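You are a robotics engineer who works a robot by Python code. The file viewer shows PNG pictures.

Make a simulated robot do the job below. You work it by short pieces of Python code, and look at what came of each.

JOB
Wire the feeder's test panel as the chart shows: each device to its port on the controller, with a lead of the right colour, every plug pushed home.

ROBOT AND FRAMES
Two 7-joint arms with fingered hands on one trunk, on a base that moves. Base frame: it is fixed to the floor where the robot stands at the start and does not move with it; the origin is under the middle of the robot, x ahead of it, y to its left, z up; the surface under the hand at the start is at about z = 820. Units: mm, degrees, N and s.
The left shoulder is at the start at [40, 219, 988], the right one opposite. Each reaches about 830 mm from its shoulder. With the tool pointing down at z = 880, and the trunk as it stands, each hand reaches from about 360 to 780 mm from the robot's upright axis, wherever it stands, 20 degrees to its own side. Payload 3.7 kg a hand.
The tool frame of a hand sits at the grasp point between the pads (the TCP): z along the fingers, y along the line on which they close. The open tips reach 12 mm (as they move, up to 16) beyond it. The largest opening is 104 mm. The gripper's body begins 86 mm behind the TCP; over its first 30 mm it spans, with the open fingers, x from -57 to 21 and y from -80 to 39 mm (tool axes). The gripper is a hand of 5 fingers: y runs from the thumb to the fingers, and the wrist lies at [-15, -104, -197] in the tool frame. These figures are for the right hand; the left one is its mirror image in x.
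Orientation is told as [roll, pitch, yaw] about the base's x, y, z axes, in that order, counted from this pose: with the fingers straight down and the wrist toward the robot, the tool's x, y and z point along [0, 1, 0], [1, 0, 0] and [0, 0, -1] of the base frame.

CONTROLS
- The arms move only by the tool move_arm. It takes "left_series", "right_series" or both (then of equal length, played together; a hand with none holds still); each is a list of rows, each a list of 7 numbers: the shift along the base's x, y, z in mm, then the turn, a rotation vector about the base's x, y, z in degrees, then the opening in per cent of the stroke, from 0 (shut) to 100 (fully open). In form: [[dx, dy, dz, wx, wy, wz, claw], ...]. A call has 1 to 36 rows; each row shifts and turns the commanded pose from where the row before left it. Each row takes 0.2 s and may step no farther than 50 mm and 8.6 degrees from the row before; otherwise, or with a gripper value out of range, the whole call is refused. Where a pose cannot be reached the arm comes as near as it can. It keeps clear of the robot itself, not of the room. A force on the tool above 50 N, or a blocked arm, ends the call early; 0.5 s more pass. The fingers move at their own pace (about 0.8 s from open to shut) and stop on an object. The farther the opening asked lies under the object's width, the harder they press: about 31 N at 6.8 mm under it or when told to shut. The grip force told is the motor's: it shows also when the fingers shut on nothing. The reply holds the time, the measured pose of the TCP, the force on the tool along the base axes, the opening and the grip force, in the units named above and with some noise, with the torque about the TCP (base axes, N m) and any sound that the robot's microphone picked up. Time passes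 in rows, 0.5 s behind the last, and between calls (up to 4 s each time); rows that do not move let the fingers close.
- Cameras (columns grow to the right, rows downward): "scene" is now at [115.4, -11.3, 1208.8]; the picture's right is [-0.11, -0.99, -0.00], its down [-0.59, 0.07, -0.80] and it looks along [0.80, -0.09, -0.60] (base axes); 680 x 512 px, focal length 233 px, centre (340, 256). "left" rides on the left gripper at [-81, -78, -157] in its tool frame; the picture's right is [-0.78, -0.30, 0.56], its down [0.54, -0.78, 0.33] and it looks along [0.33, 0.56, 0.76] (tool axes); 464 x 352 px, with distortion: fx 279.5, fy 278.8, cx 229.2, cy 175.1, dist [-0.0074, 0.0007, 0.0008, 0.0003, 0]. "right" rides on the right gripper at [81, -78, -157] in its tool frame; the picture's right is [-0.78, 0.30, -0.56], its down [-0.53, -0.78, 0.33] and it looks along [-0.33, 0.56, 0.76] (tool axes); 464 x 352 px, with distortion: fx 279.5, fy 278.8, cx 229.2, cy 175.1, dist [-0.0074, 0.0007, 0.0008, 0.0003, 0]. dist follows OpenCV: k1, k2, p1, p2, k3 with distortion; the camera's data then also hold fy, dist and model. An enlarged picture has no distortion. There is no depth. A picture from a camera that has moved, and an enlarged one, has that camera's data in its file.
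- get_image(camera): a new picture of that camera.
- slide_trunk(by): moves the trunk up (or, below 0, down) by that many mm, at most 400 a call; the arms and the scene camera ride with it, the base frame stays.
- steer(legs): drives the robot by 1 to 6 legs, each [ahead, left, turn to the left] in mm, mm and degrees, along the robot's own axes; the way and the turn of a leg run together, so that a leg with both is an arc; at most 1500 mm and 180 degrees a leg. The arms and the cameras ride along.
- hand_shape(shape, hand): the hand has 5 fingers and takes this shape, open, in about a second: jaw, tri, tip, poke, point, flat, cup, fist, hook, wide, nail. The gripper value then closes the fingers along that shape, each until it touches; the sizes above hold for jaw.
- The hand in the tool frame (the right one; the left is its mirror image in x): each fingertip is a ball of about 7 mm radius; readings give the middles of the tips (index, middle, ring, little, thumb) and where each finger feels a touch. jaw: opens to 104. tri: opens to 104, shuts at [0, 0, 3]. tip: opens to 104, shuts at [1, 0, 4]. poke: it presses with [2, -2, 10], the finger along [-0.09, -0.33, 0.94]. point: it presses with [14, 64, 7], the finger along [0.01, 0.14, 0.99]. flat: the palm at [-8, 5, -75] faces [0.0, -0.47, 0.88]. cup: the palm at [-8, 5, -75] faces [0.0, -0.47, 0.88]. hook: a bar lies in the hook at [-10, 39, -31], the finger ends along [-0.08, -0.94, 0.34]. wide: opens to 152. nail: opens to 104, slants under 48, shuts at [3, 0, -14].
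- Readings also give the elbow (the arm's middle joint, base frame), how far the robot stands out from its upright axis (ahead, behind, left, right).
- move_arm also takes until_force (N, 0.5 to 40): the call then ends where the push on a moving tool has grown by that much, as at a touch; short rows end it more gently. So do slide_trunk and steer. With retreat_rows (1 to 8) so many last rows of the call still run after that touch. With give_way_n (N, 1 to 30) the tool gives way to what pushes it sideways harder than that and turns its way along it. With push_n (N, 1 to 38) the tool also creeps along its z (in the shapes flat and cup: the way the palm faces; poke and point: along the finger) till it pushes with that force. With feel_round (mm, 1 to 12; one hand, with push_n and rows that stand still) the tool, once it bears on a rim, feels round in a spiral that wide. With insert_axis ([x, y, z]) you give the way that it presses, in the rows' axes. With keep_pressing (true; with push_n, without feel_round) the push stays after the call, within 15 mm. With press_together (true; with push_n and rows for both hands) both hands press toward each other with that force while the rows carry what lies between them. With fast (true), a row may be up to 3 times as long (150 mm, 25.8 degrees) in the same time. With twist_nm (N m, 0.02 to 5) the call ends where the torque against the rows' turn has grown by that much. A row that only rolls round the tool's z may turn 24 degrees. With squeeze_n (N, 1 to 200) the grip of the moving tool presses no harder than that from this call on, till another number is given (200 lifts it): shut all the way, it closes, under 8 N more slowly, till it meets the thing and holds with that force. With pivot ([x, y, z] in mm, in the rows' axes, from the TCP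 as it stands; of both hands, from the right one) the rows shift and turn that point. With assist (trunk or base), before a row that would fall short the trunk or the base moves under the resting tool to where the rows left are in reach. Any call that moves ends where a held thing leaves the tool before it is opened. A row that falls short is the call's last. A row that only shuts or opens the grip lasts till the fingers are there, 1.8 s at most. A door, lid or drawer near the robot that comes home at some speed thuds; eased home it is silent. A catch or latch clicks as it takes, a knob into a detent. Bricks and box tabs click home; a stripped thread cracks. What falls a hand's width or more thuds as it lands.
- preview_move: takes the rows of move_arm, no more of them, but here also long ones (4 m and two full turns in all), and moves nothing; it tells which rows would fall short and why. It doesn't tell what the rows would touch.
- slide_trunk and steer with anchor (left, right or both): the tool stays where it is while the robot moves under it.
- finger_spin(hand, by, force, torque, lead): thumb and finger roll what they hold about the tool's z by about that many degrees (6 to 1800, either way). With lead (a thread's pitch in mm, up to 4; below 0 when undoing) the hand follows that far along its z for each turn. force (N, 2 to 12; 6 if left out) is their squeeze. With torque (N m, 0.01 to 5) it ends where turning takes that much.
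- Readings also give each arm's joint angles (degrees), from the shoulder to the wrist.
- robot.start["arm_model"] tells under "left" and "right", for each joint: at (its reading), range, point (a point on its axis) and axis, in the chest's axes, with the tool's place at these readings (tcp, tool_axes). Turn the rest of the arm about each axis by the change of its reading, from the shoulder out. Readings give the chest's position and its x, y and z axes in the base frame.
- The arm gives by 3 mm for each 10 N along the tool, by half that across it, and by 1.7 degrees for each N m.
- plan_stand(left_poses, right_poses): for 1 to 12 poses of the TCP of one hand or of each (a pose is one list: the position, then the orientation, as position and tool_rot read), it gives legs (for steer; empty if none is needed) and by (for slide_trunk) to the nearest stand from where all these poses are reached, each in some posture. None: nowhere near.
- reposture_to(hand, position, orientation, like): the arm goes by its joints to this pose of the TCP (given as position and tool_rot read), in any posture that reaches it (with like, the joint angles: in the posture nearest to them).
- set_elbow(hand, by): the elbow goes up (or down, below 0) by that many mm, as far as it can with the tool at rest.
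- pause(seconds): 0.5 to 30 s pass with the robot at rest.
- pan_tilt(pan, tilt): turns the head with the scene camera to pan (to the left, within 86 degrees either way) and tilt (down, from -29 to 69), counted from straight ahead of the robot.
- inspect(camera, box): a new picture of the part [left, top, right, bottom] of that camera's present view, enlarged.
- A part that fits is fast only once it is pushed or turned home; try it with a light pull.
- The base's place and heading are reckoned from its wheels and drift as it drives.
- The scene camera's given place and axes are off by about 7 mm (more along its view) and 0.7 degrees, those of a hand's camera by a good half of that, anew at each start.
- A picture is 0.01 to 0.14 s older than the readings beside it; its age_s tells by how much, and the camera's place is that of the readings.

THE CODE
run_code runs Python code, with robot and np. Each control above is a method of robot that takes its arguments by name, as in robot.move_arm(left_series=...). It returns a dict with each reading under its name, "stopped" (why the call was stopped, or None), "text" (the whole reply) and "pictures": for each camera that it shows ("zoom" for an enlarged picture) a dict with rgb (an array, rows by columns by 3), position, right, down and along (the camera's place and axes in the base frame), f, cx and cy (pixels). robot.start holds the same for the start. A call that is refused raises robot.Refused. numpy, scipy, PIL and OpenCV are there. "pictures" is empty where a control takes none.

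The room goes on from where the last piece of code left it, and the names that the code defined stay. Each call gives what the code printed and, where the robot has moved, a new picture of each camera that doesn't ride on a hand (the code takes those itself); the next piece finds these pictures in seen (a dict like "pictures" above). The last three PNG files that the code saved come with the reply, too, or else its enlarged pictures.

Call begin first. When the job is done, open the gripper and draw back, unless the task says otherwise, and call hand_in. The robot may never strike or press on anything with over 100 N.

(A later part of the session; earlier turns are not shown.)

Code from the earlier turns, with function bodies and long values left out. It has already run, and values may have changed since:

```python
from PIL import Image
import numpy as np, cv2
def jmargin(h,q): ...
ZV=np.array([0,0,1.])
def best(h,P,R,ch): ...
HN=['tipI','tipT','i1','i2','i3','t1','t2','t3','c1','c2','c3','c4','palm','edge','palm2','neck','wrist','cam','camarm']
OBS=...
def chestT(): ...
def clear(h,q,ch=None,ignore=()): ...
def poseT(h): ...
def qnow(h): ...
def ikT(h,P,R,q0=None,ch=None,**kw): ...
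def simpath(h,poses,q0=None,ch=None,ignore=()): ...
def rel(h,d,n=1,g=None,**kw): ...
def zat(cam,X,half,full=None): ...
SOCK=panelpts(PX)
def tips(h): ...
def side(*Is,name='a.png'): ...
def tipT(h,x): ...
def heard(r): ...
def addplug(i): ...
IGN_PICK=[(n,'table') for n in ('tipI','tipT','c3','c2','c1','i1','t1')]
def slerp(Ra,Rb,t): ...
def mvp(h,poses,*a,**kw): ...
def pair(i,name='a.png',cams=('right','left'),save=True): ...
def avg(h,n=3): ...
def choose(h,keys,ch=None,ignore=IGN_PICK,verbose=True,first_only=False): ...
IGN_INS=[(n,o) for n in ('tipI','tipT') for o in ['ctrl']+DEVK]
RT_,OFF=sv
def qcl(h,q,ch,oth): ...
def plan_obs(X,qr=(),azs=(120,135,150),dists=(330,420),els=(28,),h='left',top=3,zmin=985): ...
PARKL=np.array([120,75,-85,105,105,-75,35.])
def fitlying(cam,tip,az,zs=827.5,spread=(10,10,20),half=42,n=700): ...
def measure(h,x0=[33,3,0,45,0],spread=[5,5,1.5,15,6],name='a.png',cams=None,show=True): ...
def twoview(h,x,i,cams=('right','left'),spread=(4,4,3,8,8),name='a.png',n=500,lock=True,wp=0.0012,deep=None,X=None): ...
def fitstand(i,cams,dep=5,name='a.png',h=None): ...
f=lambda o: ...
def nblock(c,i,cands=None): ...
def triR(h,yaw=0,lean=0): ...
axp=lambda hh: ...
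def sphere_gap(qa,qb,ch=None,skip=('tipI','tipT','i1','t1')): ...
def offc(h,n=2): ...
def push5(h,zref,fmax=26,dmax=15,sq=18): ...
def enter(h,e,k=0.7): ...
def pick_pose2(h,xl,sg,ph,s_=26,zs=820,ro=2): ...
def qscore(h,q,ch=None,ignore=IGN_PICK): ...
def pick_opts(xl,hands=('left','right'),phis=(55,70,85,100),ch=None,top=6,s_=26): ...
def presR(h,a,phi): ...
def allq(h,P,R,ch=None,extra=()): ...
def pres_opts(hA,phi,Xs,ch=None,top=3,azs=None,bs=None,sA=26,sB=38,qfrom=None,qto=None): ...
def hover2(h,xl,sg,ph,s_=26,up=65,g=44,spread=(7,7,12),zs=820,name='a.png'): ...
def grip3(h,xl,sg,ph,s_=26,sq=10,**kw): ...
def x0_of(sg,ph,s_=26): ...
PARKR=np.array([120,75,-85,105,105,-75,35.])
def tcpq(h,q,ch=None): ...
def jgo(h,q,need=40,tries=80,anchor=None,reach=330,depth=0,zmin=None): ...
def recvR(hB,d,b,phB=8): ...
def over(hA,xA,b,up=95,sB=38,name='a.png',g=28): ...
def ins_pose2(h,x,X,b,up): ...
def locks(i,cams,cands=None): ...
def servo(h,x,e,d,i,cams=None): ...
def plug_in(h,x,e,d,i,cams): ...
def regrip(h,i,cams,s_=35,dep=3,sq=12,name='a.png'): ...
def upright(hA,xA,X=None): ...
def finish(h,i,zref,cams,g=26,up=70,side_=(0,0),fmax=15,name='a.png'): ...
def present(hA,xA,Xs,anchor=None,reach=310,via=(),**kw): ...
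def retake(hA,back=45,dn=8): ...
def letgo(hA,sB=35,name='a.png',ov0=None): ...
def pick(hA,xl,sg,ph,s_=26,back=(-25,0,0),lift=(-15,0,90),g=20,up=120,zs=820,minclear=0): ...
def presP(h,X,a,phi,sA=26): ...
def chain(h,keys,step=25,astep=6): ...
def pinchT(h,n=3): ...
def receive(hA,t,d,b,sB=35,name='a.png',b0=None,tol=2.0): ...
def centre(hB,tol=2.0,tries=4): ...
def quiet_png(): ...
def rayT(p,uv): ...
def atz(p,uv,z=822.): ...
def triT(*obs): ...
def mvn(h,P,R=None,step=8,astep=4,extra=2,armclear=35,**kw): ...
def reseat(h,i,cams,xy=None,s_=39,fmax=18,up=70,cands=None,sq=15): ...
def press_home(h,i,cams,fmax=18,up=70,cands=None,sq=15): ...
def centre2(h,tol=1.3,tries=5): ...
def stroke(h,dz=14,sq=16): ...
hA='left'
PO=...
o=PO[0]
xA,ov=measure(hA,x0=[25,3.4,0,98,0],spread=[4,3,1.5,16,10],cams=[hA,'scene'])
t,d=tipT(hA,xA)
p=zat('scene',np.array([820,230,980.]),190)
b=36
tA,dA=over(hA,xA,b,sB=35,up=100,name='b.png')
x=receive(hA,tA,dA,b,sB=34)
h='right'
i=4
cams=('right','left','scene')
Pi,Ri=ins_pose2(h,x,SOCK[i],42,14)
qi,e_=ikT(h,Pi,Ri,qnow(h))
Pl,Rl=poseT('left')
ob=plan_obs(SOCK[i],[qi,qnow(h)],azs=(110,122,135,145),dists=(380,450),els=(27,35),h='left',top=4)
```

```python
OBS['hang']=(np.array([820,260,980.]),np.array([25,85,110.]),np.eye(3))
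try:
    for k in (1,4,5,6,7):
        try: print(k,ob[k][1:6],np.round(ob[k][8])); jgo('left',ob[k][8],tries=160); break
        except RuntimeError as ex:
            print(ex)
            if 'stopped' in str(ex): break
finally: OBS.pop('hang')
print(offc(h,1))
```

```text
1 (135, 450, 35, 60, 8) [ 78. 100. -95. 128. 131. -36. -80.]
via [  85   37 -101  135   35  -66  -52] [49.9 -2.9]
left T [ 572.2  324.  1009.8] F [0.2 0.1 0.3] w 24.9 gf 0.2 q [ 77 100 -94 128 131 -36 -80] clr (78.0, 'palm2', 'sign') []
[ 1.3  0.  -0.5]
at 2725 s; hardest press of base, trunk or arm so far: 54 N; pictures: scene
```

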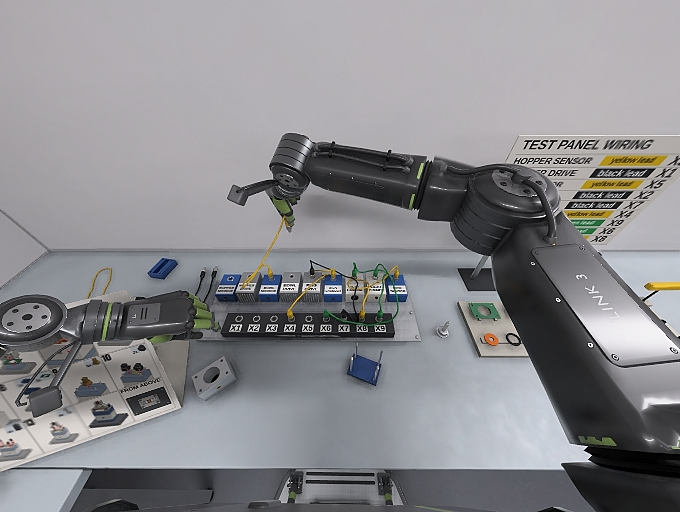

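```python
SHIFT={}; locks(i,('left','scene'))
mvn(h,(715,20,1090),Ri,step=20,astep=6,extra=0); mvn(h,(700,60,1020),Ri,step=15,extra=1)
p1=zat('left',np.array([760,170,920.]),170)['rgb']
mvn(h,Pi+[0,-10,55],Ri,step=14,extra=1); p2=zat('left',np.array([760,170,900.]),170)['rgb']; p3=zat('scene',np.array([760,230,880.]),170)['rgb']; side(p1,p2,p3,name='b.png'); print(offc(h,1))
```

```text
lock left 0.66 [-0.1 -0.3  0.2]
  lock scene 0.71 [0.1 0.1 0. ]
[ 1.8 -0.   0.4]
at 2731 s; hardest press of base, trunk or arm so far: 54 N; pictures: scene, b.png
```

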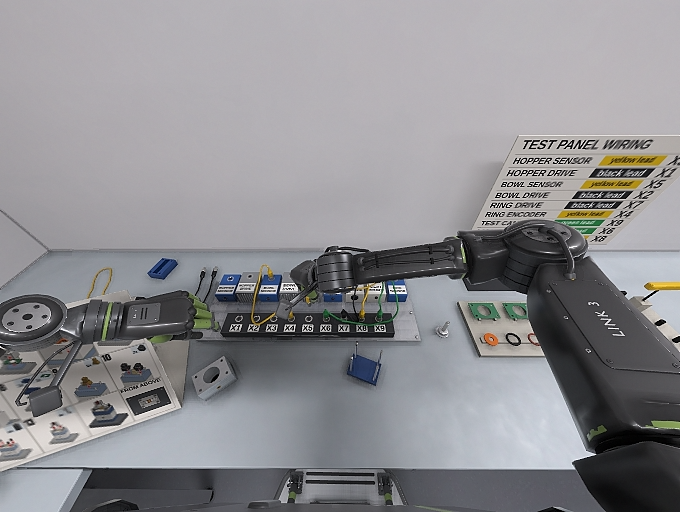

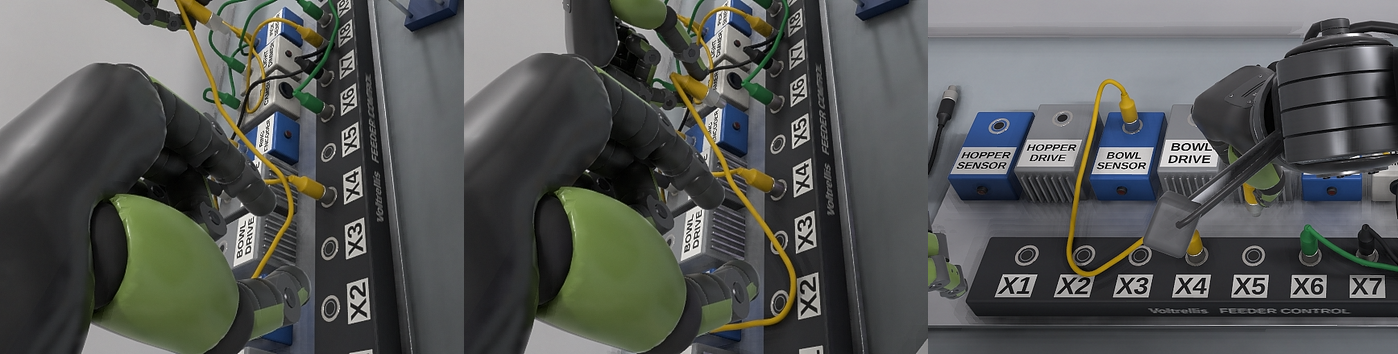

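```python
mvn(h,Pi,Ri,step=10); locks(i,('right',))
x,e,d,o=twoview(h,x,i,cams=cams); print(offc(h,1)); pair(i,name='b.png',cams=cams)
```

```text
lock right 0.54 [-0.7  0.7 -0.5]
[('right', 0.54, [-0.7, 0.7, -0.5]), ('left', 0.65, [-0.2, -0.3, 0.1]), ('scene', 0.5, [0.0, 0.1, 0.0])] 
  tip-sock [-2.   0.  13.4] tilt [-1.4  1.1] sc 0.55 x [36.5 -0.   1.4  7.  -3.1]
[ 2.  -0.  -0.4]
at 2733 s; hardest press of base, trunk or arm so far: 54 N; pictures: scene, a.png, b.png
```

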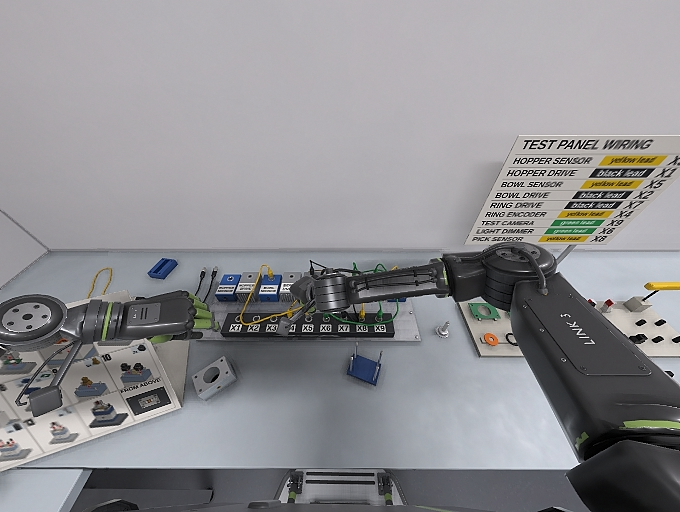

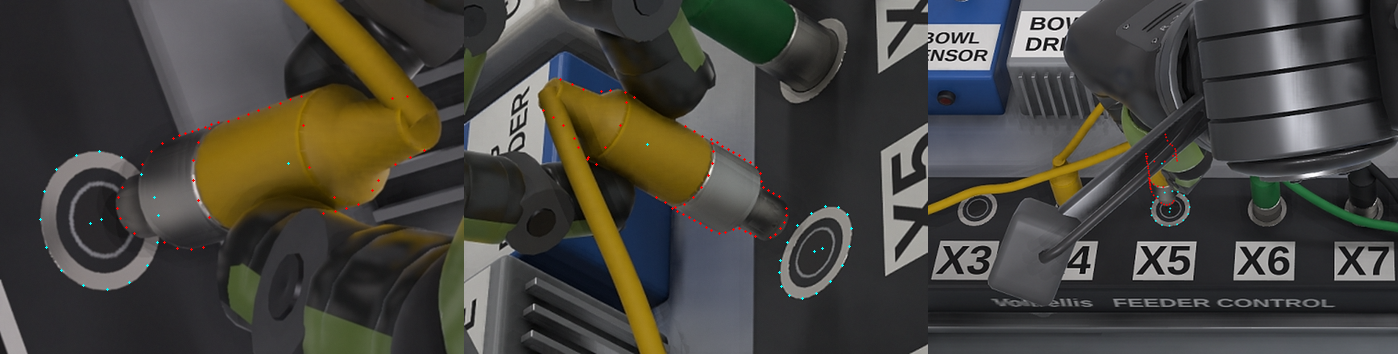

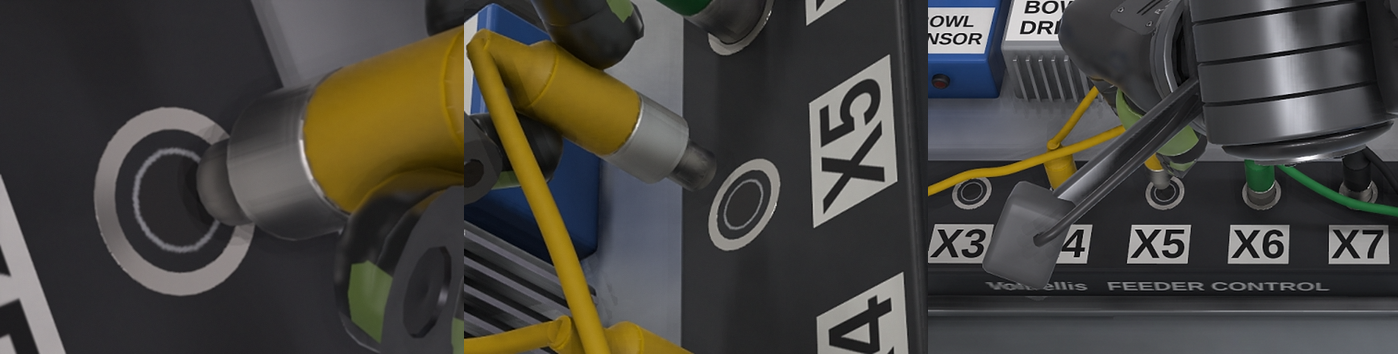

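```python
def push6(h,zref,sq=14,fmax=17,dmax=17):
    snap=False; r=rel(h,[0,0,0],g=0,n=2,squeeze_n=sq); F=RT_.T@np.array(r[h+'_wrist_force'])
    for k,dz in enumerate((7,6,5,4,3,3,3)):
        if snap: dz=float(np.clip((fmax+1-F[2])/1.5,1.5,6))
        r=rel(h,[0,0,-dz],n=2); F=RT_.T@np.array(r[h+'_wrist_force']); snap=snap or any('snap' in s_ for s_ in heard(r)); ti,tt=tips(h); dep=zref-poseT(h)[0][2]
        print('  push %.1f'%dep,'F',F,heard(r),'w',r[h+'_grip_width'],r[h+'_gripper_force'],'x %.1f %.1f'%(ti[0],tt[0]),'' if not r['stopped'] else r['stopped'][25:70])
        if F[2]>(fmax if snap else fmax+5) or r['stopped'] or r[h+'_grip_width']<1.5 or dep>dmax: break
    return snap,F
def finish2(h,i,F,cams,g=26,up=90,cands=None,name='a.png'):
    r=rel(h,[0,0,float(np.clip((F[2]-5)/1.8,0,8))],n=2); r2=rel(h,[0,0,0],g=g); r3=rel(h,[0,0,up],n=max(3,int(up/12))); addplug(i); print('  sounds',heard(r),heard(r2),heard(r3))
    for c in cams: nblock(c,i,cands)
    y=fitstand(i,cams,dep=10,name=name)[0]; side(*[zat(c,SOCK[i]+ZV*6,16)['rgb'] for c in cams],name='b.png'); return y
x,e,d=servo(h,x,e,d,i,cams)
if np.linalg.norm(e[:2])<1.6:
    zref,dep=enter(h,e)
    if dep>1.7:
        snap,F=push6(h,zref)
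        if snap: finish2(h,i,F,cams,g=24,cands=[2,1,0])
    else: pair(i,name='b.png',cams=cams)
```

```text
[('right', 0.38, [0.1, -0.9, 0.2]), ('left', 0.48, [-0.1, -0.3, 0.1]), ('scene', 0.34, [0.1, -0.0, 0.0])] 
  tip-sock [-0.2  0.4  3.5] tilt [-0.3  0.2] sc 0.48 x [38.  -2.8  1.6  7.1 -3.1]
  enter depth 2.1 [] w 8.3 [-0.4 -0.6 -0.3]
  push 5.9 F [ 0.9 -0.2  3.4] [] w 10.3 13.1 x 0.9 -0.4 
  push 7.7 F [ 0.3 -0.6 10.2] [] w 9.5 14.5 x 0.4 -1.8 
  push 16.1 F [ 4.2 -4.2  4.1] [] w 8.8 13.9 x 2.1 -3.4 
  push 20.6 F [ 7.3 -2.2  3.2] [] w 2.1 14.4 x 0.6 -2.9
at 2741 s; hardest press of base, trunk or arm so far: 54 N; pictures: scene, a.png
```

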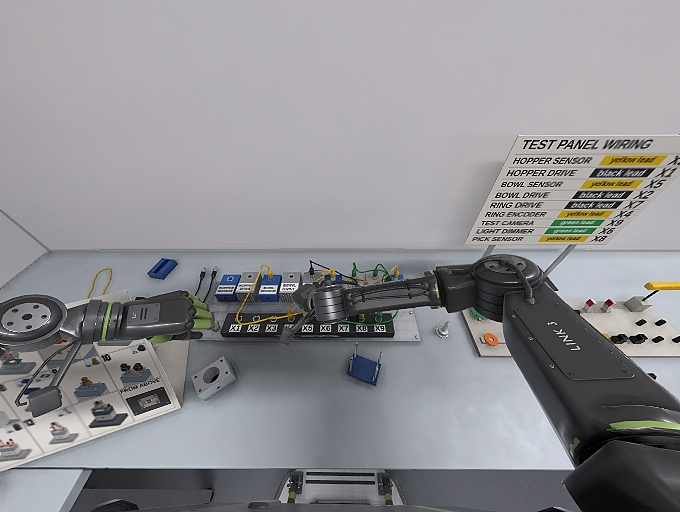

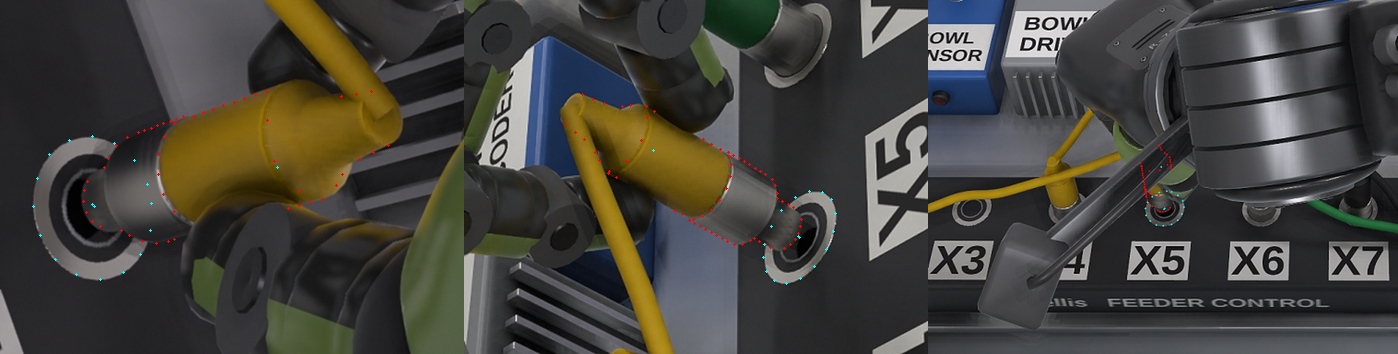

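```python
r=rel(h,[0,0,0],g=26); r=rel(h,[0,0,22],n=4); print(heard(r)); rel(h,[0,0,0],n=2)
y,(t,d)=fitstand(i,cams,dep=6,h=h,name='a.png'); print(poseT(h)[0]); pair(i,name='b.png',cams=cams)
```

```text
[]
standing [ 0.2  2.3 12.7  1.  16.3] 0.08
[694.4 140.3 891.7]
at 2746 s; hardest press of base, trunk or arm so far: 54 N; pictures: scene, a.png, b.png
```

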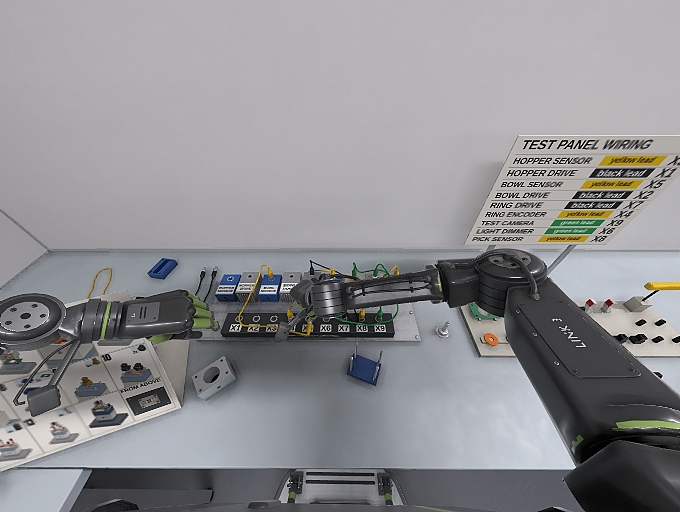

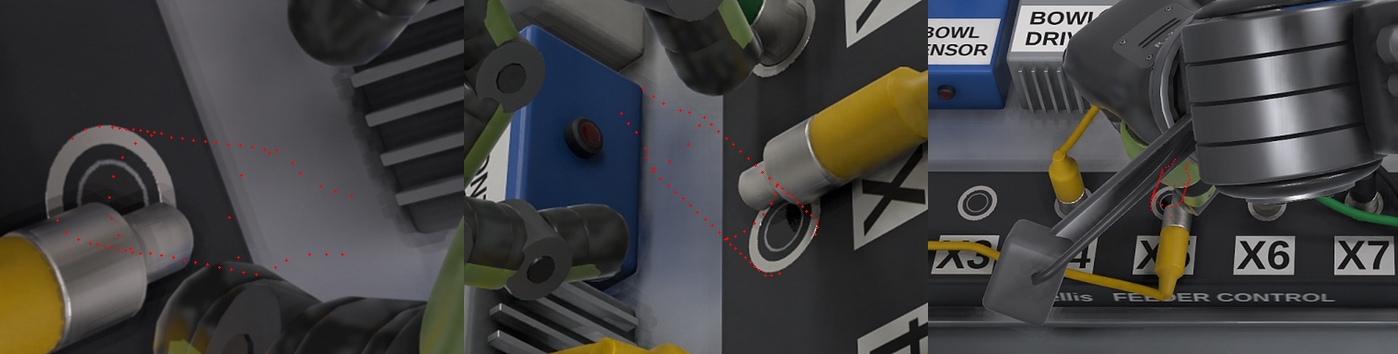

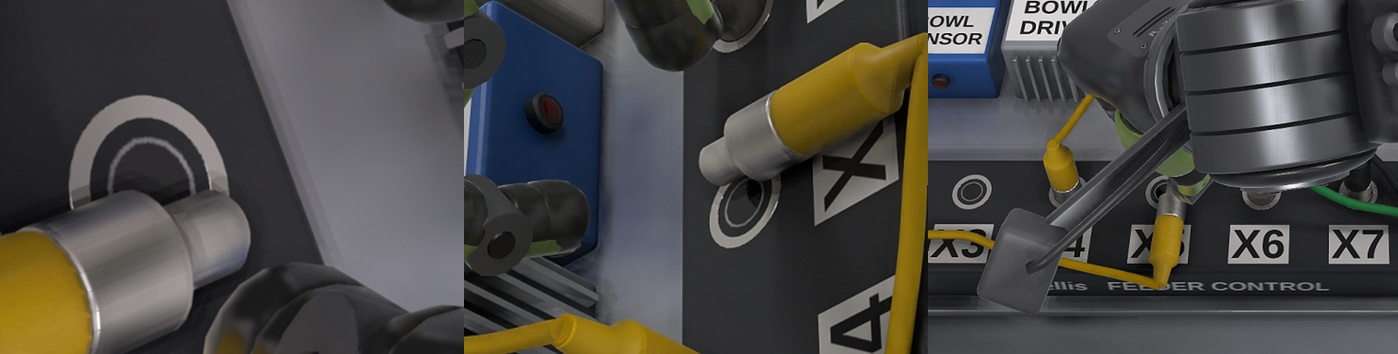

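```python
rel(h,[0,0,110],n=6); jgo('right',PARKR)
xl,ov=fitlying('scene',(697,137),-10,zs=863.3,spread=(12,12,15),half=55); side(ov,name='a.png')
def pick_opts(xl,hands=('left','right'),phis=(55,70,85,100),ch=None,top=6,s_=26,zs=820):
    out=[]
    for h in hands:
        for sg in (1,-1):
            for ph in phis:
                o=best(h,*pick_pose2(h,xl,sg,ph,s_,zs=zs),ch or chestT())
                if o:
                    q=max((k[1] for k in o),key=lambda q:qscore(h,q,ch)); out.append((qscore(h,q,ch),h,sg,ph,q))
    out.sort(key=lambda t:-t[0])
    for o in out[:top]: print(round(o[0]),o[1:4],np.round(o[4]).astype(int),round(jmargin(o[1],o[4])),clear(o[1],o[4],ch,ignore=IGN_PICK+[(n,'ctrl') for n in ('tipI','tipT','i1','t1')] if zs>830 else IGN_PICK))
    return out
po=pick_opts(xl,top=10,phis=(70,85,100),zs=855.8); print(OBS['ctrl'],IGN_PICK)
p=zat('scene',np.array([740,230,860.]),170); Image.fromarray(p['rgb']).save('b.png')
```

```text
right T [ 685.  -239.2 1278.3] F [ 0.1 -0.4 -0.5] w 27.0 gf 0.1 q [117  74 -80 104 104 -77  36] clr (134.9, 'c3', 'chart') []
lying [694.4 135.6  -2.5] 0.84
90 ('right', -1, 100) [ 66  16 -91  91  65 -47 -13] 39 (15.2, 't1', 'plug5')
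90 ('right', -1, 85) [ 66  13 -86  79  87 -53 -27] 36 (6.6, 't2', 'plug5')
85 ('right', -1, 70) [ 62   7 -78  62  99 -66 -37] 30 (-2.3, 't2', 'plug5')
76 ('left', -1, 100) [ 71  44 -97 103  87 -40 -42] 41 (8.5, 'c2', 'plug5')
72 ('left', 1, 100) [  84    7 -114   79   85 -101  158] 14 (0.7, 'i2', 'plug3')
72 ('left', 1, 85) [  88    7 -120   92 -101   95   -3] 20 (8.1, 'i2', 'plug3')
72 ('left', 1, 70) [  88    6 -124  100 -112   95   15] 20 (18.2, 'i1', 'plug3')
71 ('left', -1, 85) [ 65  38 -84  89 100 -58 -50] 55 (3.2, 'c1', 'plug5')
70 ('left', -1, 70) [ 53  27 -62  73  96 -83 -51] 32 (0.5, 'i2', 'plug5')
55 ('right', 1, 70) [  69  -20 -102   61 -124  112    3] 3 (16.7, 'i1', 'plug5')
(array([684. , 142.5, 838.5]), array([ 36. , 237.5,  18.5]), array([[1., 0., 0.],
       [0., 1., 0.],
       [0., 0., 1.]])) [('tipI', 'table'), ('tipT', 'table'), ('c3', 'table'), ('c2', 'table'), ('c1', 'table'), ('i1', 'table'), ('t1', 'table')]
at 2751 s; hardest press of base, trunk or arm so far: 54 N; pictures: scene, a.png, b.png
```

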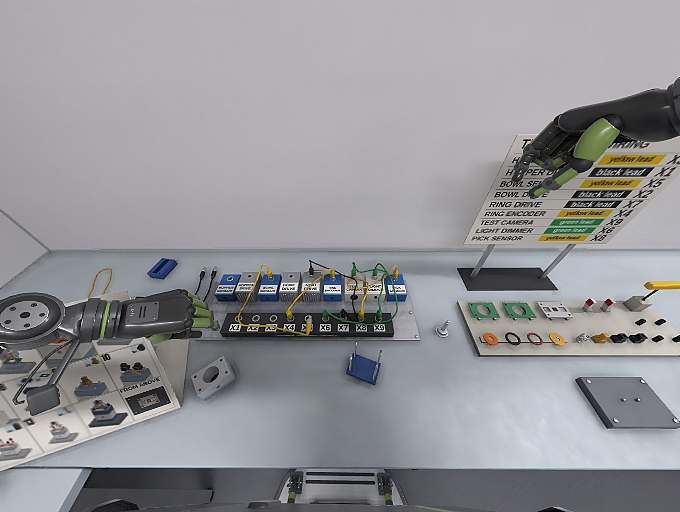

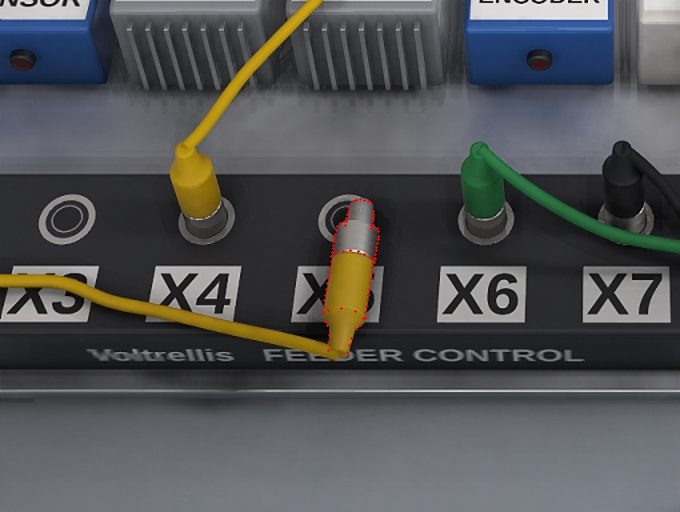

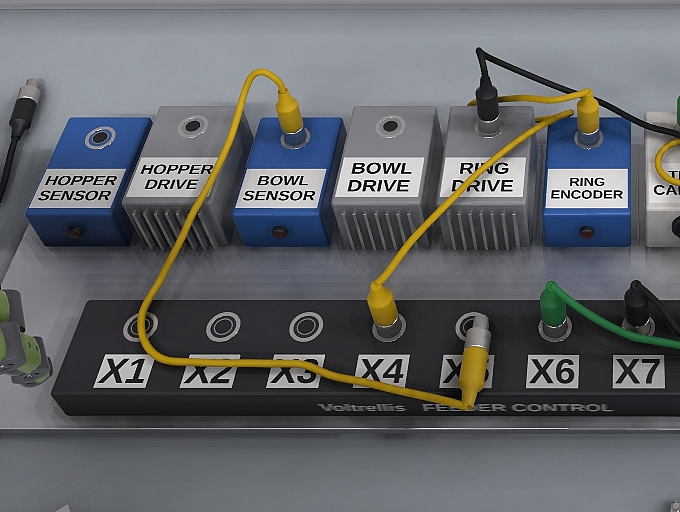

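```python
jgo('left',PARKL)
def pick(hA,xl,sg,ph,s_=26,back=(-25,0,0),lift=(-15,0,90),g=20,up=120,zs=820,minclear=0,ignore=(),hov=65):
    P,R=pick_pose2(hA,xl,sg,ph,s_,zs=zs); q=choose(hA,[(P+ZV*up+back,R),(P,R)],verbose=False); jgo(hA,q)
    c=clear(hA,ikT(hA,P,R,qnow(hA))[0],ignore=HN); print('  arm clear at pick',c)
    if c[0]<30: raise RuntimeError('arm too near')
    xl,ov=hover2(hA,xl,sg,ph,name=None,zs=zs,up=hov)
    w=grip3(hA,xl,sg,ph,s_=s_,sq=12,g=g,minclear=minclear,zsurf=zs,ignore=ignore)
    if w>4:
        rel(hA,lift,n=6); print(avg(hA,1),offc(hA,1))
        xA,ov2=measure(hA,x0=x0_of(sg,ph,s_),cams=[hA,'scene'],name=None); side(ov,*ov2,name='a.png'); return xA
    side(ov,zat(hA,P,60)['rgb'],name='a.png')
hA='right'; sg,ph=-1,100
xA=pick(hA,xl,sg,ph,s_=27,back=(-10,0,0),lift=(-15,0,100),up=150,zs=855.8,ignore=[(n,'ctrl') for n in ('tipI','tipT','i1','t1')],hov=80)
```

```text
left T [ 684.8  343.4 1275.7] F [-0.3 -1.2 -0.4] w 24.9 gf 0.0 q [117  74 -80 104 105 -77  35] clr (218.0, 'tipT', 'sign') []
right T [ 658.8  138.7 1021.8] F [ 0.3  0.7 -0.8] w 27.0 gf 0.1 q [ 88  18 -90 103  80 -55  -4] clr (112.7, 'tipI', 'plug3') []
  arm clear at pick (99.7, 'fore', 'post1')
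lying [696.2 135.8  -2.5] 0.77
down err [ 1.4 -0.6 -2.4] [[3.1, 19.9, 12.6], None, None, None, None] True F [ 0.6 -0.   0.6]
  shut w 11.4 8.9 F [1.3 1.7 6.8] z 866.3 [[1.7, 9.3, 6.2], None, None, None, [1.1, -8.4, 3.4]]
  lifted w 8.0 gf 4.8 tips [[0.6, 11.1, 3.7], [1.0, -13.3, 3.0]] touch [[0.3, 6.7, 4.6], [0.9, -8.1, 3.6]]
w 8.0 gf 5.5 tips [[0.6, 11.1, 3.7], [1.0, -13.3, 3.0]] touch [[1.2, 6.0, 4.7], [1.3, -7.7, 3.8]] [0.6 0.  2.8]
inhand [ 25.3  -7.4   0.  -77.2   1.3] 1.25 w 8.0 gf 5.8
at 2771 s; hardest press of base, trunk or arm so far: 54 N; pictures: scene, a.png
```

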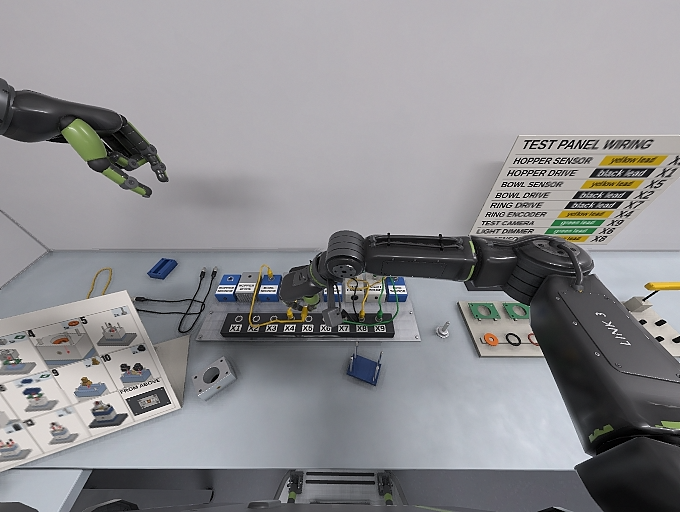

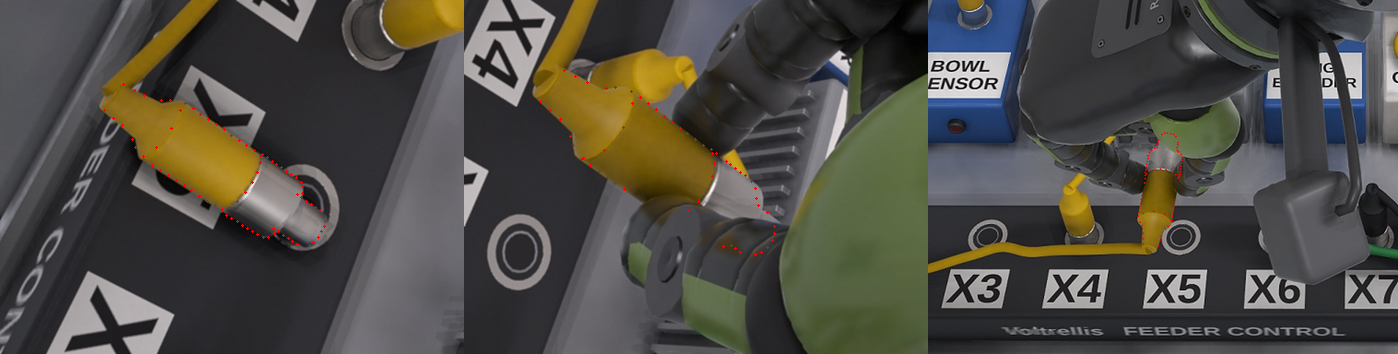

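```python
P0,R0_=poseT('right')
for X_,a_ in (((700,130,1040),72),((700,130,1040),90),((740,130,1040),80)):
    K2=presP('right',X_,a_,-85); keys=[((680,135,1040),slerp(R0_,K2[1],0.35)),K2]; s_=simpath('right',chain('right',keys,step=20)); print(X_,a_,s_,qcl('right',s_['q'],chestT(),qnow('left')))
    for b_ in (a_-135,a_-160):
        R=recvR('left',-ZV,b_); P=np.array(X_)+ZV*35-R@[0,0,3.4]; qs=allq('left',P,R,chestT())
        if qs: q=max(qs,key=lambda q:qscore('left',q,chestT(),())); print('    L',b_,np.round(q).astype(int),round(jmargin('left',q)),sphere_gap(q,s_['q']))
```

```text
(700, 130, 1040) 72 {'err': np.float64(0.0), 'jm': 24, 'dj': 7, 'clear': (44.4, 'fore', 'table'), 'q': array([  7.,   4., -33., 120.,   5., -37.,  91.])} (np.float64(44.20688301586384), np.float64(32.47229814346633))
    L -63 [ 76  42 -65 113  76 -72   3] 31 (14, 'tipI', 'c1')
    L -88 [ 83  43 -74 104  99 -67 -32] 40 (13, 'tipI', 'c1')
(700, 130, 1040) 90 {'err': np.float64(0.0), 'jm': 31, 'dj': 9, 'clear': (72.9, 'tipT', 'plug5'), 'q': array([ 25.,  24., -43., 113.,  38., -26.,  85.])} (np.float64(88.88180890097746), np.float64(34.275704636711))
    L -45 [ 81  41 -71 118  65 -76  28] 26 (18, 'tipI', 'c1')
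    L -70 [ 75  42 -64 111  81 -71  -7] 33 (17, 'tipI', 'c1')
(740, 130, 1040) 80 {'err': np.float64(0.0), 'jm': 34, 'dj': 7, 'clear': (63.7, 'fore', 'table'), 'q': array([ 20.,  12., -35., 110.,  24., -31.,  87.])} (np.float64(63.734278634964085), np.float64(36.60890111013987))
    L -55 [ 78  38 -67 106  72 -72   7] 38 (12, 'tipI', 'c1')
    L -80 [ 84  40 -74  97  95 -66 -27] 47 (12, 'tipI', 'c1')
at 2771 s; hardest press of base, trunk or arm so far: 54 N; pictures: none, as the robot has not moved
```

```python
K2=presP('right',(700,130,1030),90,-87); mvp('right',chain('right',[((680,135,1030),slerp(R0_,K2[1],0.35)),K2],step=20),extra=2)
xA,ov=measure(hA,x0=[26,-3.4,0,-82,0],spread=[4,3,1.5,18,8],cams=[hA,'scene'],name=None); t,d=tipT(hA,xA); print(t,d,offc(hA,2))
b=-60
tA,dA=over(hA,xA,b,sB=35,up=105); print(tA,dA)
p=zat('scene',np.array([730,230,930.]),190); Image.fromarray(p['rgb']).save('b.png')
```

```text
sim err 0.1 jm 33 dj 10 (70.9, 'fore', 'post3') [ 22  23 -42 111  42 -22  80]
right T [ 700.4  126.8 1056.5] F [-0.2 -0.2 -0.2] w 9.2 gf 5.1 q [ 21  21 -41 111  41 -24  80] clr (70.2, 'fore', 'post3') []
inhand [ 22.9  -7.2  -0.9 -81.9   1.3] 1.42 w 9.2 gf 5.1
[ 700.   136.  1034.4] [ 0.   0.1 -1. ] [1.1 0.  4.7]
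left T [ 698.8  130.6 1224.5] F [-0.4  0.4  0.2] w 28.2 gf 0.1 q [119  39 -91 104 103 -70   4] clr (234.4, 'fore', 'sign') []
plug [ 703.6  136.5 1034.2] [  5.  10. -99.] sc 0.69
[ 703.6  136.5 1034.2] [ 0.   0.1 -1. ]
at 2783 s; hardest press of base, trunk or arm so far: 54 N; pictures: scene, a.png, b.png
```

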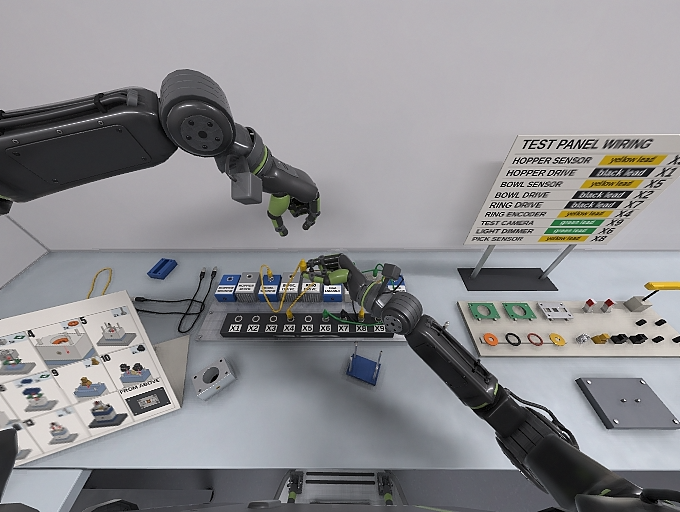

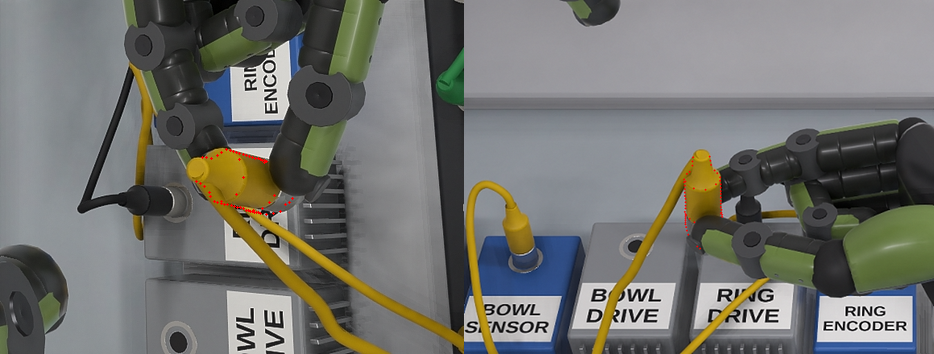

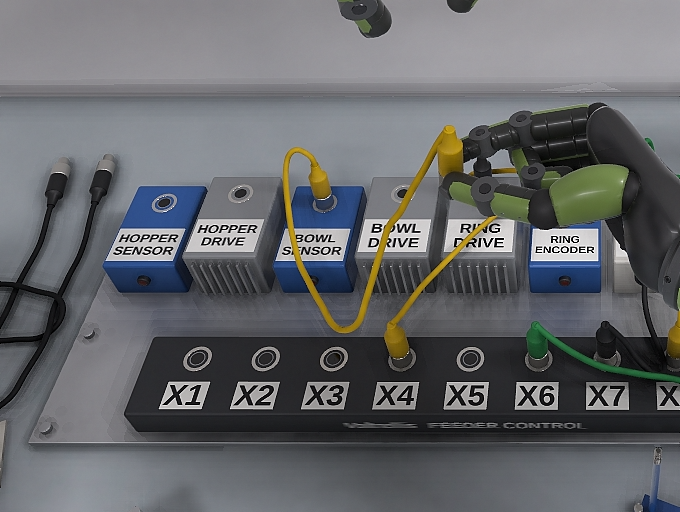

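```python
b=-57
x=receive(hA,tA,dA,b,sB=34); h='left'; print(offc(h,1))
```

```text
axis shift [-3.8 -3.1 -0.5] sA 24.0
plug [ 705.1  136.2 1034.1] [ 10.   6. -99.] sc 0.51
  corr [-0.2  0.8  0.1] kin [-3.4  0.5 -0.5] cam [ 1.8 -0.3  0.4]
  try 0 off None w 0.0 gf 4.4 tips [[-1.3, 4.6, 4.5], [0.7, -6.2, 2.6]] touch None
  A: w 0.0 gf 12.2 tips [[0.8, 6.2, 4.2], [-1.2, -2.8, 1.7]] touch None
None
at 2799 s; hardest press of base, trunk or arm so far: 54 N; pictures: scene, a.png
```

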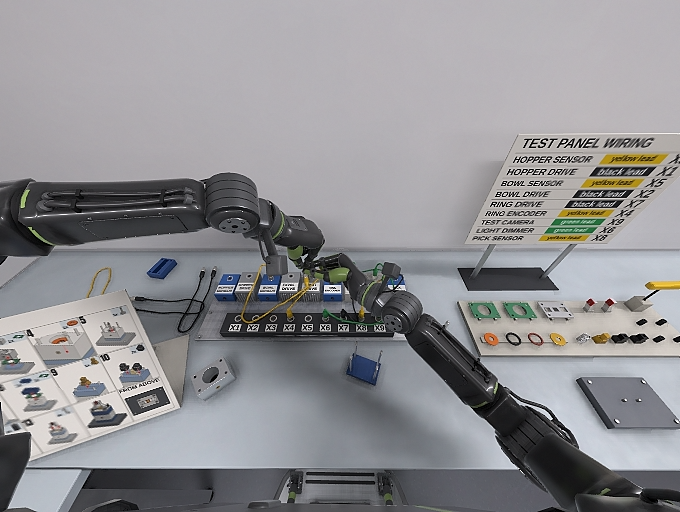

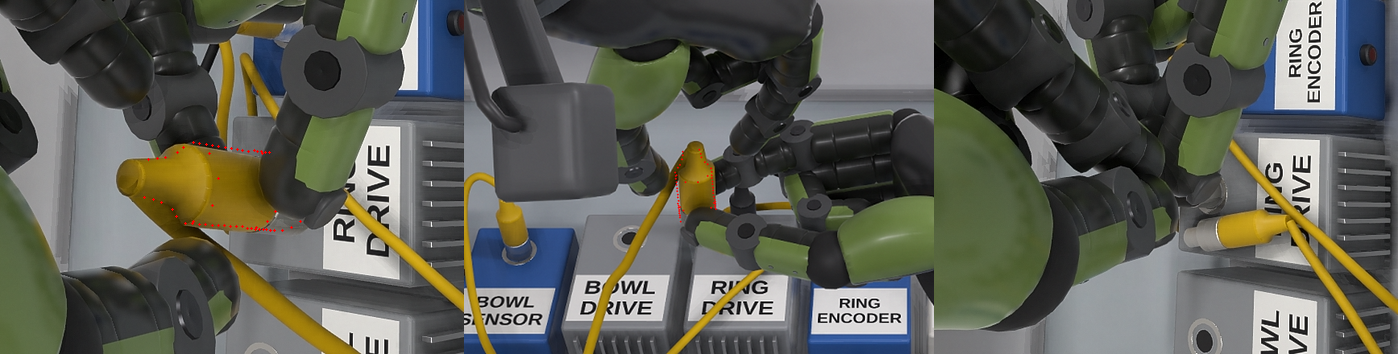

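```python
rel('left',[0,0,0],g=26); rel('left',[0,0,110],n=5); jgo('left',PARKL)
rel('right',[0,-30,70],n=3,g=24); jgo('right',PARKR)
p=zat('scene',np.array([770,220,870.]),170); Image.fromarray(p['rgb']).save('b.png')
p=zat('scene',np.array([810,160,885.]),60); pl=zat('left',np.array([810,160,885.]),80); side(p['rgb'],pl['rgb'],name='a.png'); print(SOCK[13],OBS['dev4'],OBS['dev3'])
```

```text
left T [ 683.3  342.2 1270.3] F [-0.3  0.1  0.4] w 24.2 gf 0.1 q [120  75 -85 105 105 -76  35] clr (213.3, 'tipT', 'sign') []
right T [ 685.7 -242.6 1271.6] F [ 0.1 -0.4  0.8] w 26.0 gf 0.0 q [115  75 -79 106 104 -76  36] clr (133.5, 'i2', 'chart') []
[832.4 142.9 878.3] (array([809.9, 142.9, 849.4]), array([41.5, 28. , 29.4]), array([[1., 0., 0.],
       [0., 1., 0.],
       [0., 0., 1.]])) (array([809.4, 210. , 849.4]), array([41.5, 28. , 29.4]), array([[1., 0., 0.],
       [0., 1., 0.],
       [0., 0., 1.]]))
at 2812 s; hardest press of base, trunk or arm so far: 54 N; pictures: scene, b.png, a.png
```

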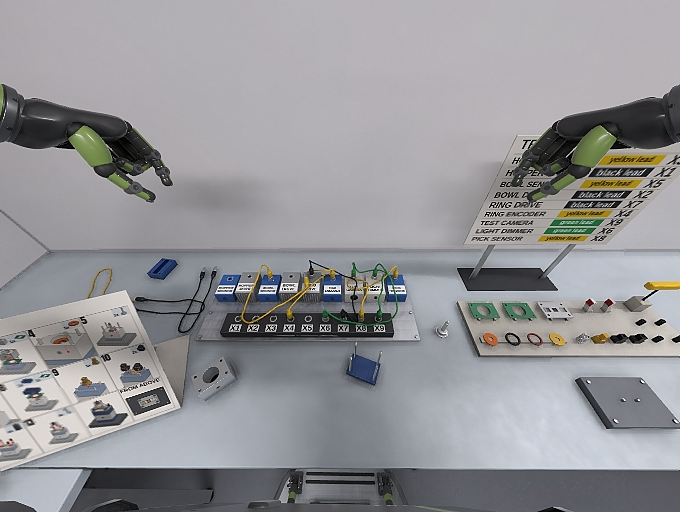

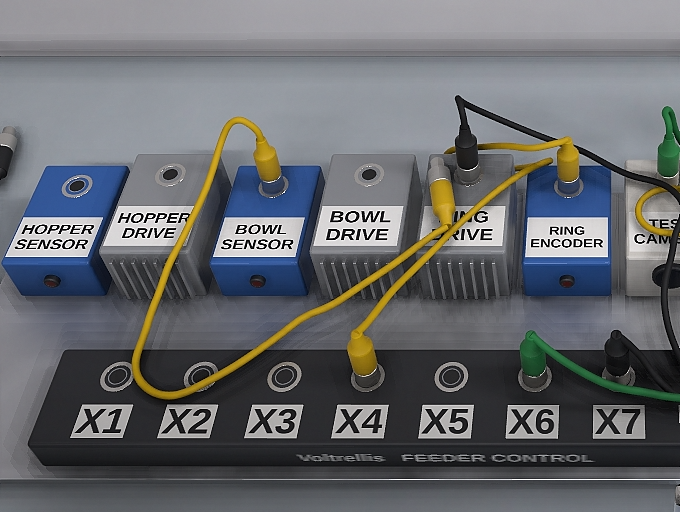

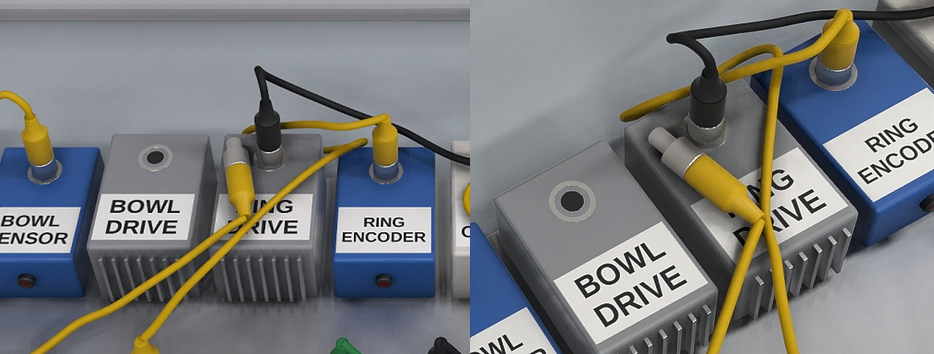

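```python
xl,ov=fitlying('scene',(838,163),15,zs=885.8,spread=(10,10,15),half=45); xl2,ov2=fitlying('left',xl[:2],xl[2],zs=885.8,spread=(5,5,8),half=45); side(ov,ov2,name='a.png')
IG5=IGN_PICK+[(n,k) for n in ('tipI','tipT','i1','t1') for k in ('dev4','dev3')]
for h_ in ('left','right'):
  for sg_ in (1,-1):
    for ph_ in (70,85,100,115):
        o=best(h_,*pick_pose2(h_,xl,sg_,ph_,28,zs=878.3),chestT())
        if o:
            q=max((k[1] for k in o),key=lambda q:qscore(h_,q,None)); print(h_,sg_,ph_,np.round(q).astype(int),round(jmargin(h_,q)),clear(h_,q,ignore=IG5))
```

```text
lying [837.6 164.1  13.3] 0.91
lying [836.2 165.5  13.6] 0.79
left 1 70 [  84    1 -115   59 -109   95   -7] 20 (3.4, 'tipT', 'plug13')
left 1 85 [  82   -3 -111   42 -102   99  -28] 16 (1.6, 't1', 'plug13')
left -1 85 [ 59  20 -52  54  83 -75 -55] 40 (-10.1, 'c1', 'plug13')
left -1 100 [ 71  33 -86  73  94 -47 -47] 56 (-4.1, 'c1', 'plug13')
left -1 115 [ 74  37 -95  87  71 -33 -30] 52 (2.5, 'tipI', 'plug13')
right -1 100 [ 69  -9 -68  29  90 -64 -80] 14 (2.5, 'tipT', 'plug13')
right -1 115 [ 63   3 -71  57  78 -51 -69] 26 (2.5, 'tipT', 'plug13')
at 2812 s; hardest press of base, trunk or arm so far: 54 N; pictures: a.png
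```

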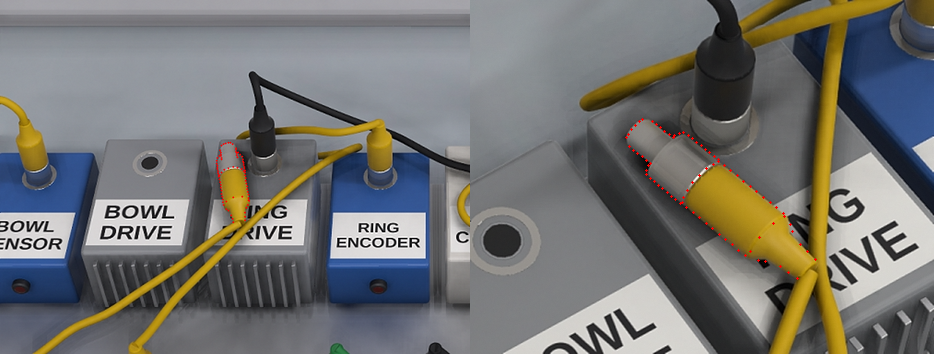

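```python
hA='left'; sg,ph=-1,116
xl=(xl+xl2)/2
xA=pick(hA,xl,sg,ph,s_=30,back=(-20,0,0),lift=(-25,10,70),up=140,zs=878.3,ignore=IG5,hov=70,minclear=-2,g=19)
```

```text
left T [ 787.5  158.3 1032.4] F [ 0.  -0.2  0.1] w 24.2 gf 0.0 q [ 105   42 -113  102   84  -34  -19] clr (99.9, 'tipI', 'plug13') []
  arm clear at pick (73.3, 'fore', 'sign')
lying [839.1 164.1  13.5] 0.81
down err [ 0.8  0.1 -3.5] [[-3.0, 18.1, 12.8], None, None, None, None] True F [1.3 1.4 1.9]
  shut w 8.2 7.6 F [ 1.3 -2.   7. ] z 889.2 [[-0.6, 9.7, 7.9], None, None, None, [-0.9, -7.1, 2.6]]
  lifted w 8.3 gf 5.5 tips [[-0.7, 11.4, 4.2], [-1.3, -12.9, 3.2]] touch [[0.0, 6.9, 3.9], [-1.0, -6.5, 3.4]]
w 8.3 gf 5.3 tips [[-0.7, 11.4, 4.2], [-1.3, -12.9, 3.2]] touch [[-0.5, 7.4, 4.1], [-0.7, -6.8, 2.8]] [ 1.6  0.  -1.4]
inhand [ 28.7  -3.6   1.  -59.8   3.3] 1.1 w 8.3 gf 5.3
at 2829 s; hardest press of base, trunk or arm so far: 54 N; pictures: scene, a.png
```

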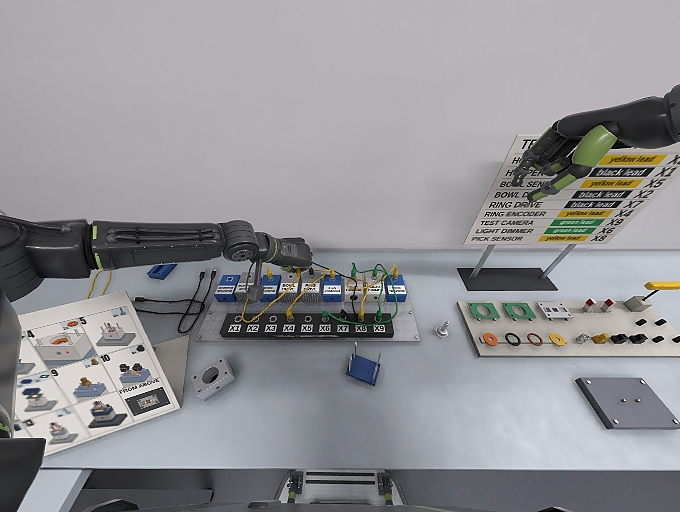

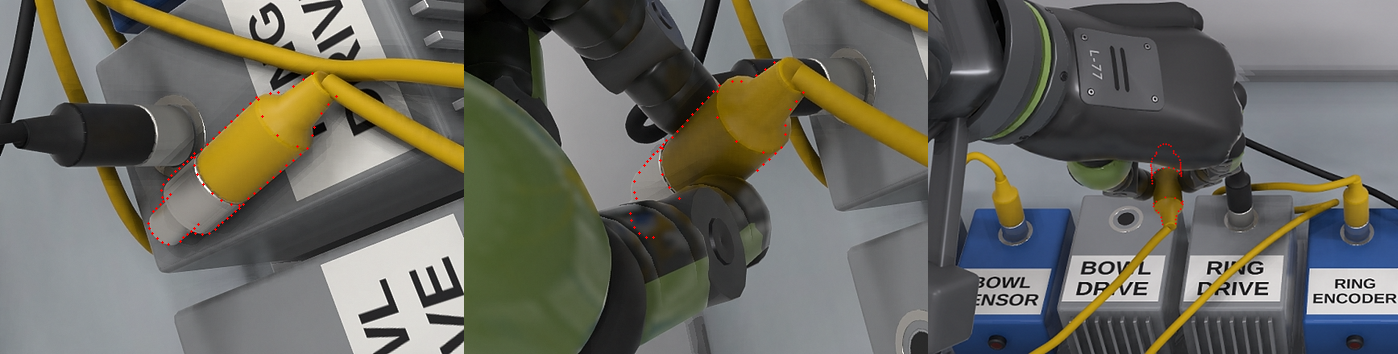

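```python
P0,R0_=poseT('left')
for tip_,az_ in (((610,200),13),((605,200),35),((600,200),55),((600,150),35)):
    P,R=pick_pose2('left',np.array([*tip_,az_]),-1,112,30); P2,R2=pick_pose2('left',np.array([*tip_,az_]),-1,85,26)
    s_=simpath('left',chain('left',[(P0+[-30,10,50],R0_),(P+ZV*150,R),(P+ZV*14,R)])); q2,e2=ikT('left',P2,R2,s_['q'])
    print(tip_,az_,s_,clear('left',s_['q'],ignore=HN),'| repick',np.round(q2).astype(int),round(e2,1),round(jmargin('left',q2)),clear('left',q2,ignore=IGN_PICK))
```

```text
(610, 200) 13 {'err': np.float64(1.9), 'jm': 1, 'dj': 7, 'clear': (17.2, 'tipI', 'table'), 'q': array([  71.,   59., -116.,  130.,   17.,  -35.,   20.])} (91.7, 'fore', 'sign') | repick [  88   50 -129  111   97  -20  -30] 0.0 18 (13.2, 'c3', 'ctrl')
(605, 200) 35 {'err': np.float64(17.8), 'jm': 1, 'dj': 37, 'clear': (17.2, 'tipI', 'table'), 'q': array([  7.,  43., -47., 133.,  12., -67.,   0.])} (118.7, 'fore', 'table') | repick [ 15  48 -42 119  54 -60  -7] 0.0 25 (14.6, 'c3', 'ctrl')
(600, 200) 55 {'err': np.float64(11.9), 'jm': 1, 'dj': 22, 'clear': (17.2, 'tipI', 'table'), 'q': array([ 47.,  44., -94., 132.,   4., -83.,  51.])} (61.6, 'fore', 'sign') | repick [ 49  57 -88 124  29 -47  50] 0.0 20 (18.9, 'c3', 'ctrl')
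(600, 150) 35 {'err': np.float64(9.8), 'jm': 1, 'dj': 19, 'clear': (17.2, 'tipI', 'table'), 'q': array([ 50.,  43., -96., 131.,   7., -70.,  38.])} (57.7, 'fore', 'sign') | repick [ 58  50 -95 120  45 -41  28] 0.0 24 (18.0, 'c3', 'ctrl')
at 2829 s; hardest press of base, trunk or arm so far: 54 N; pictures: none, as the robot has not moved
```

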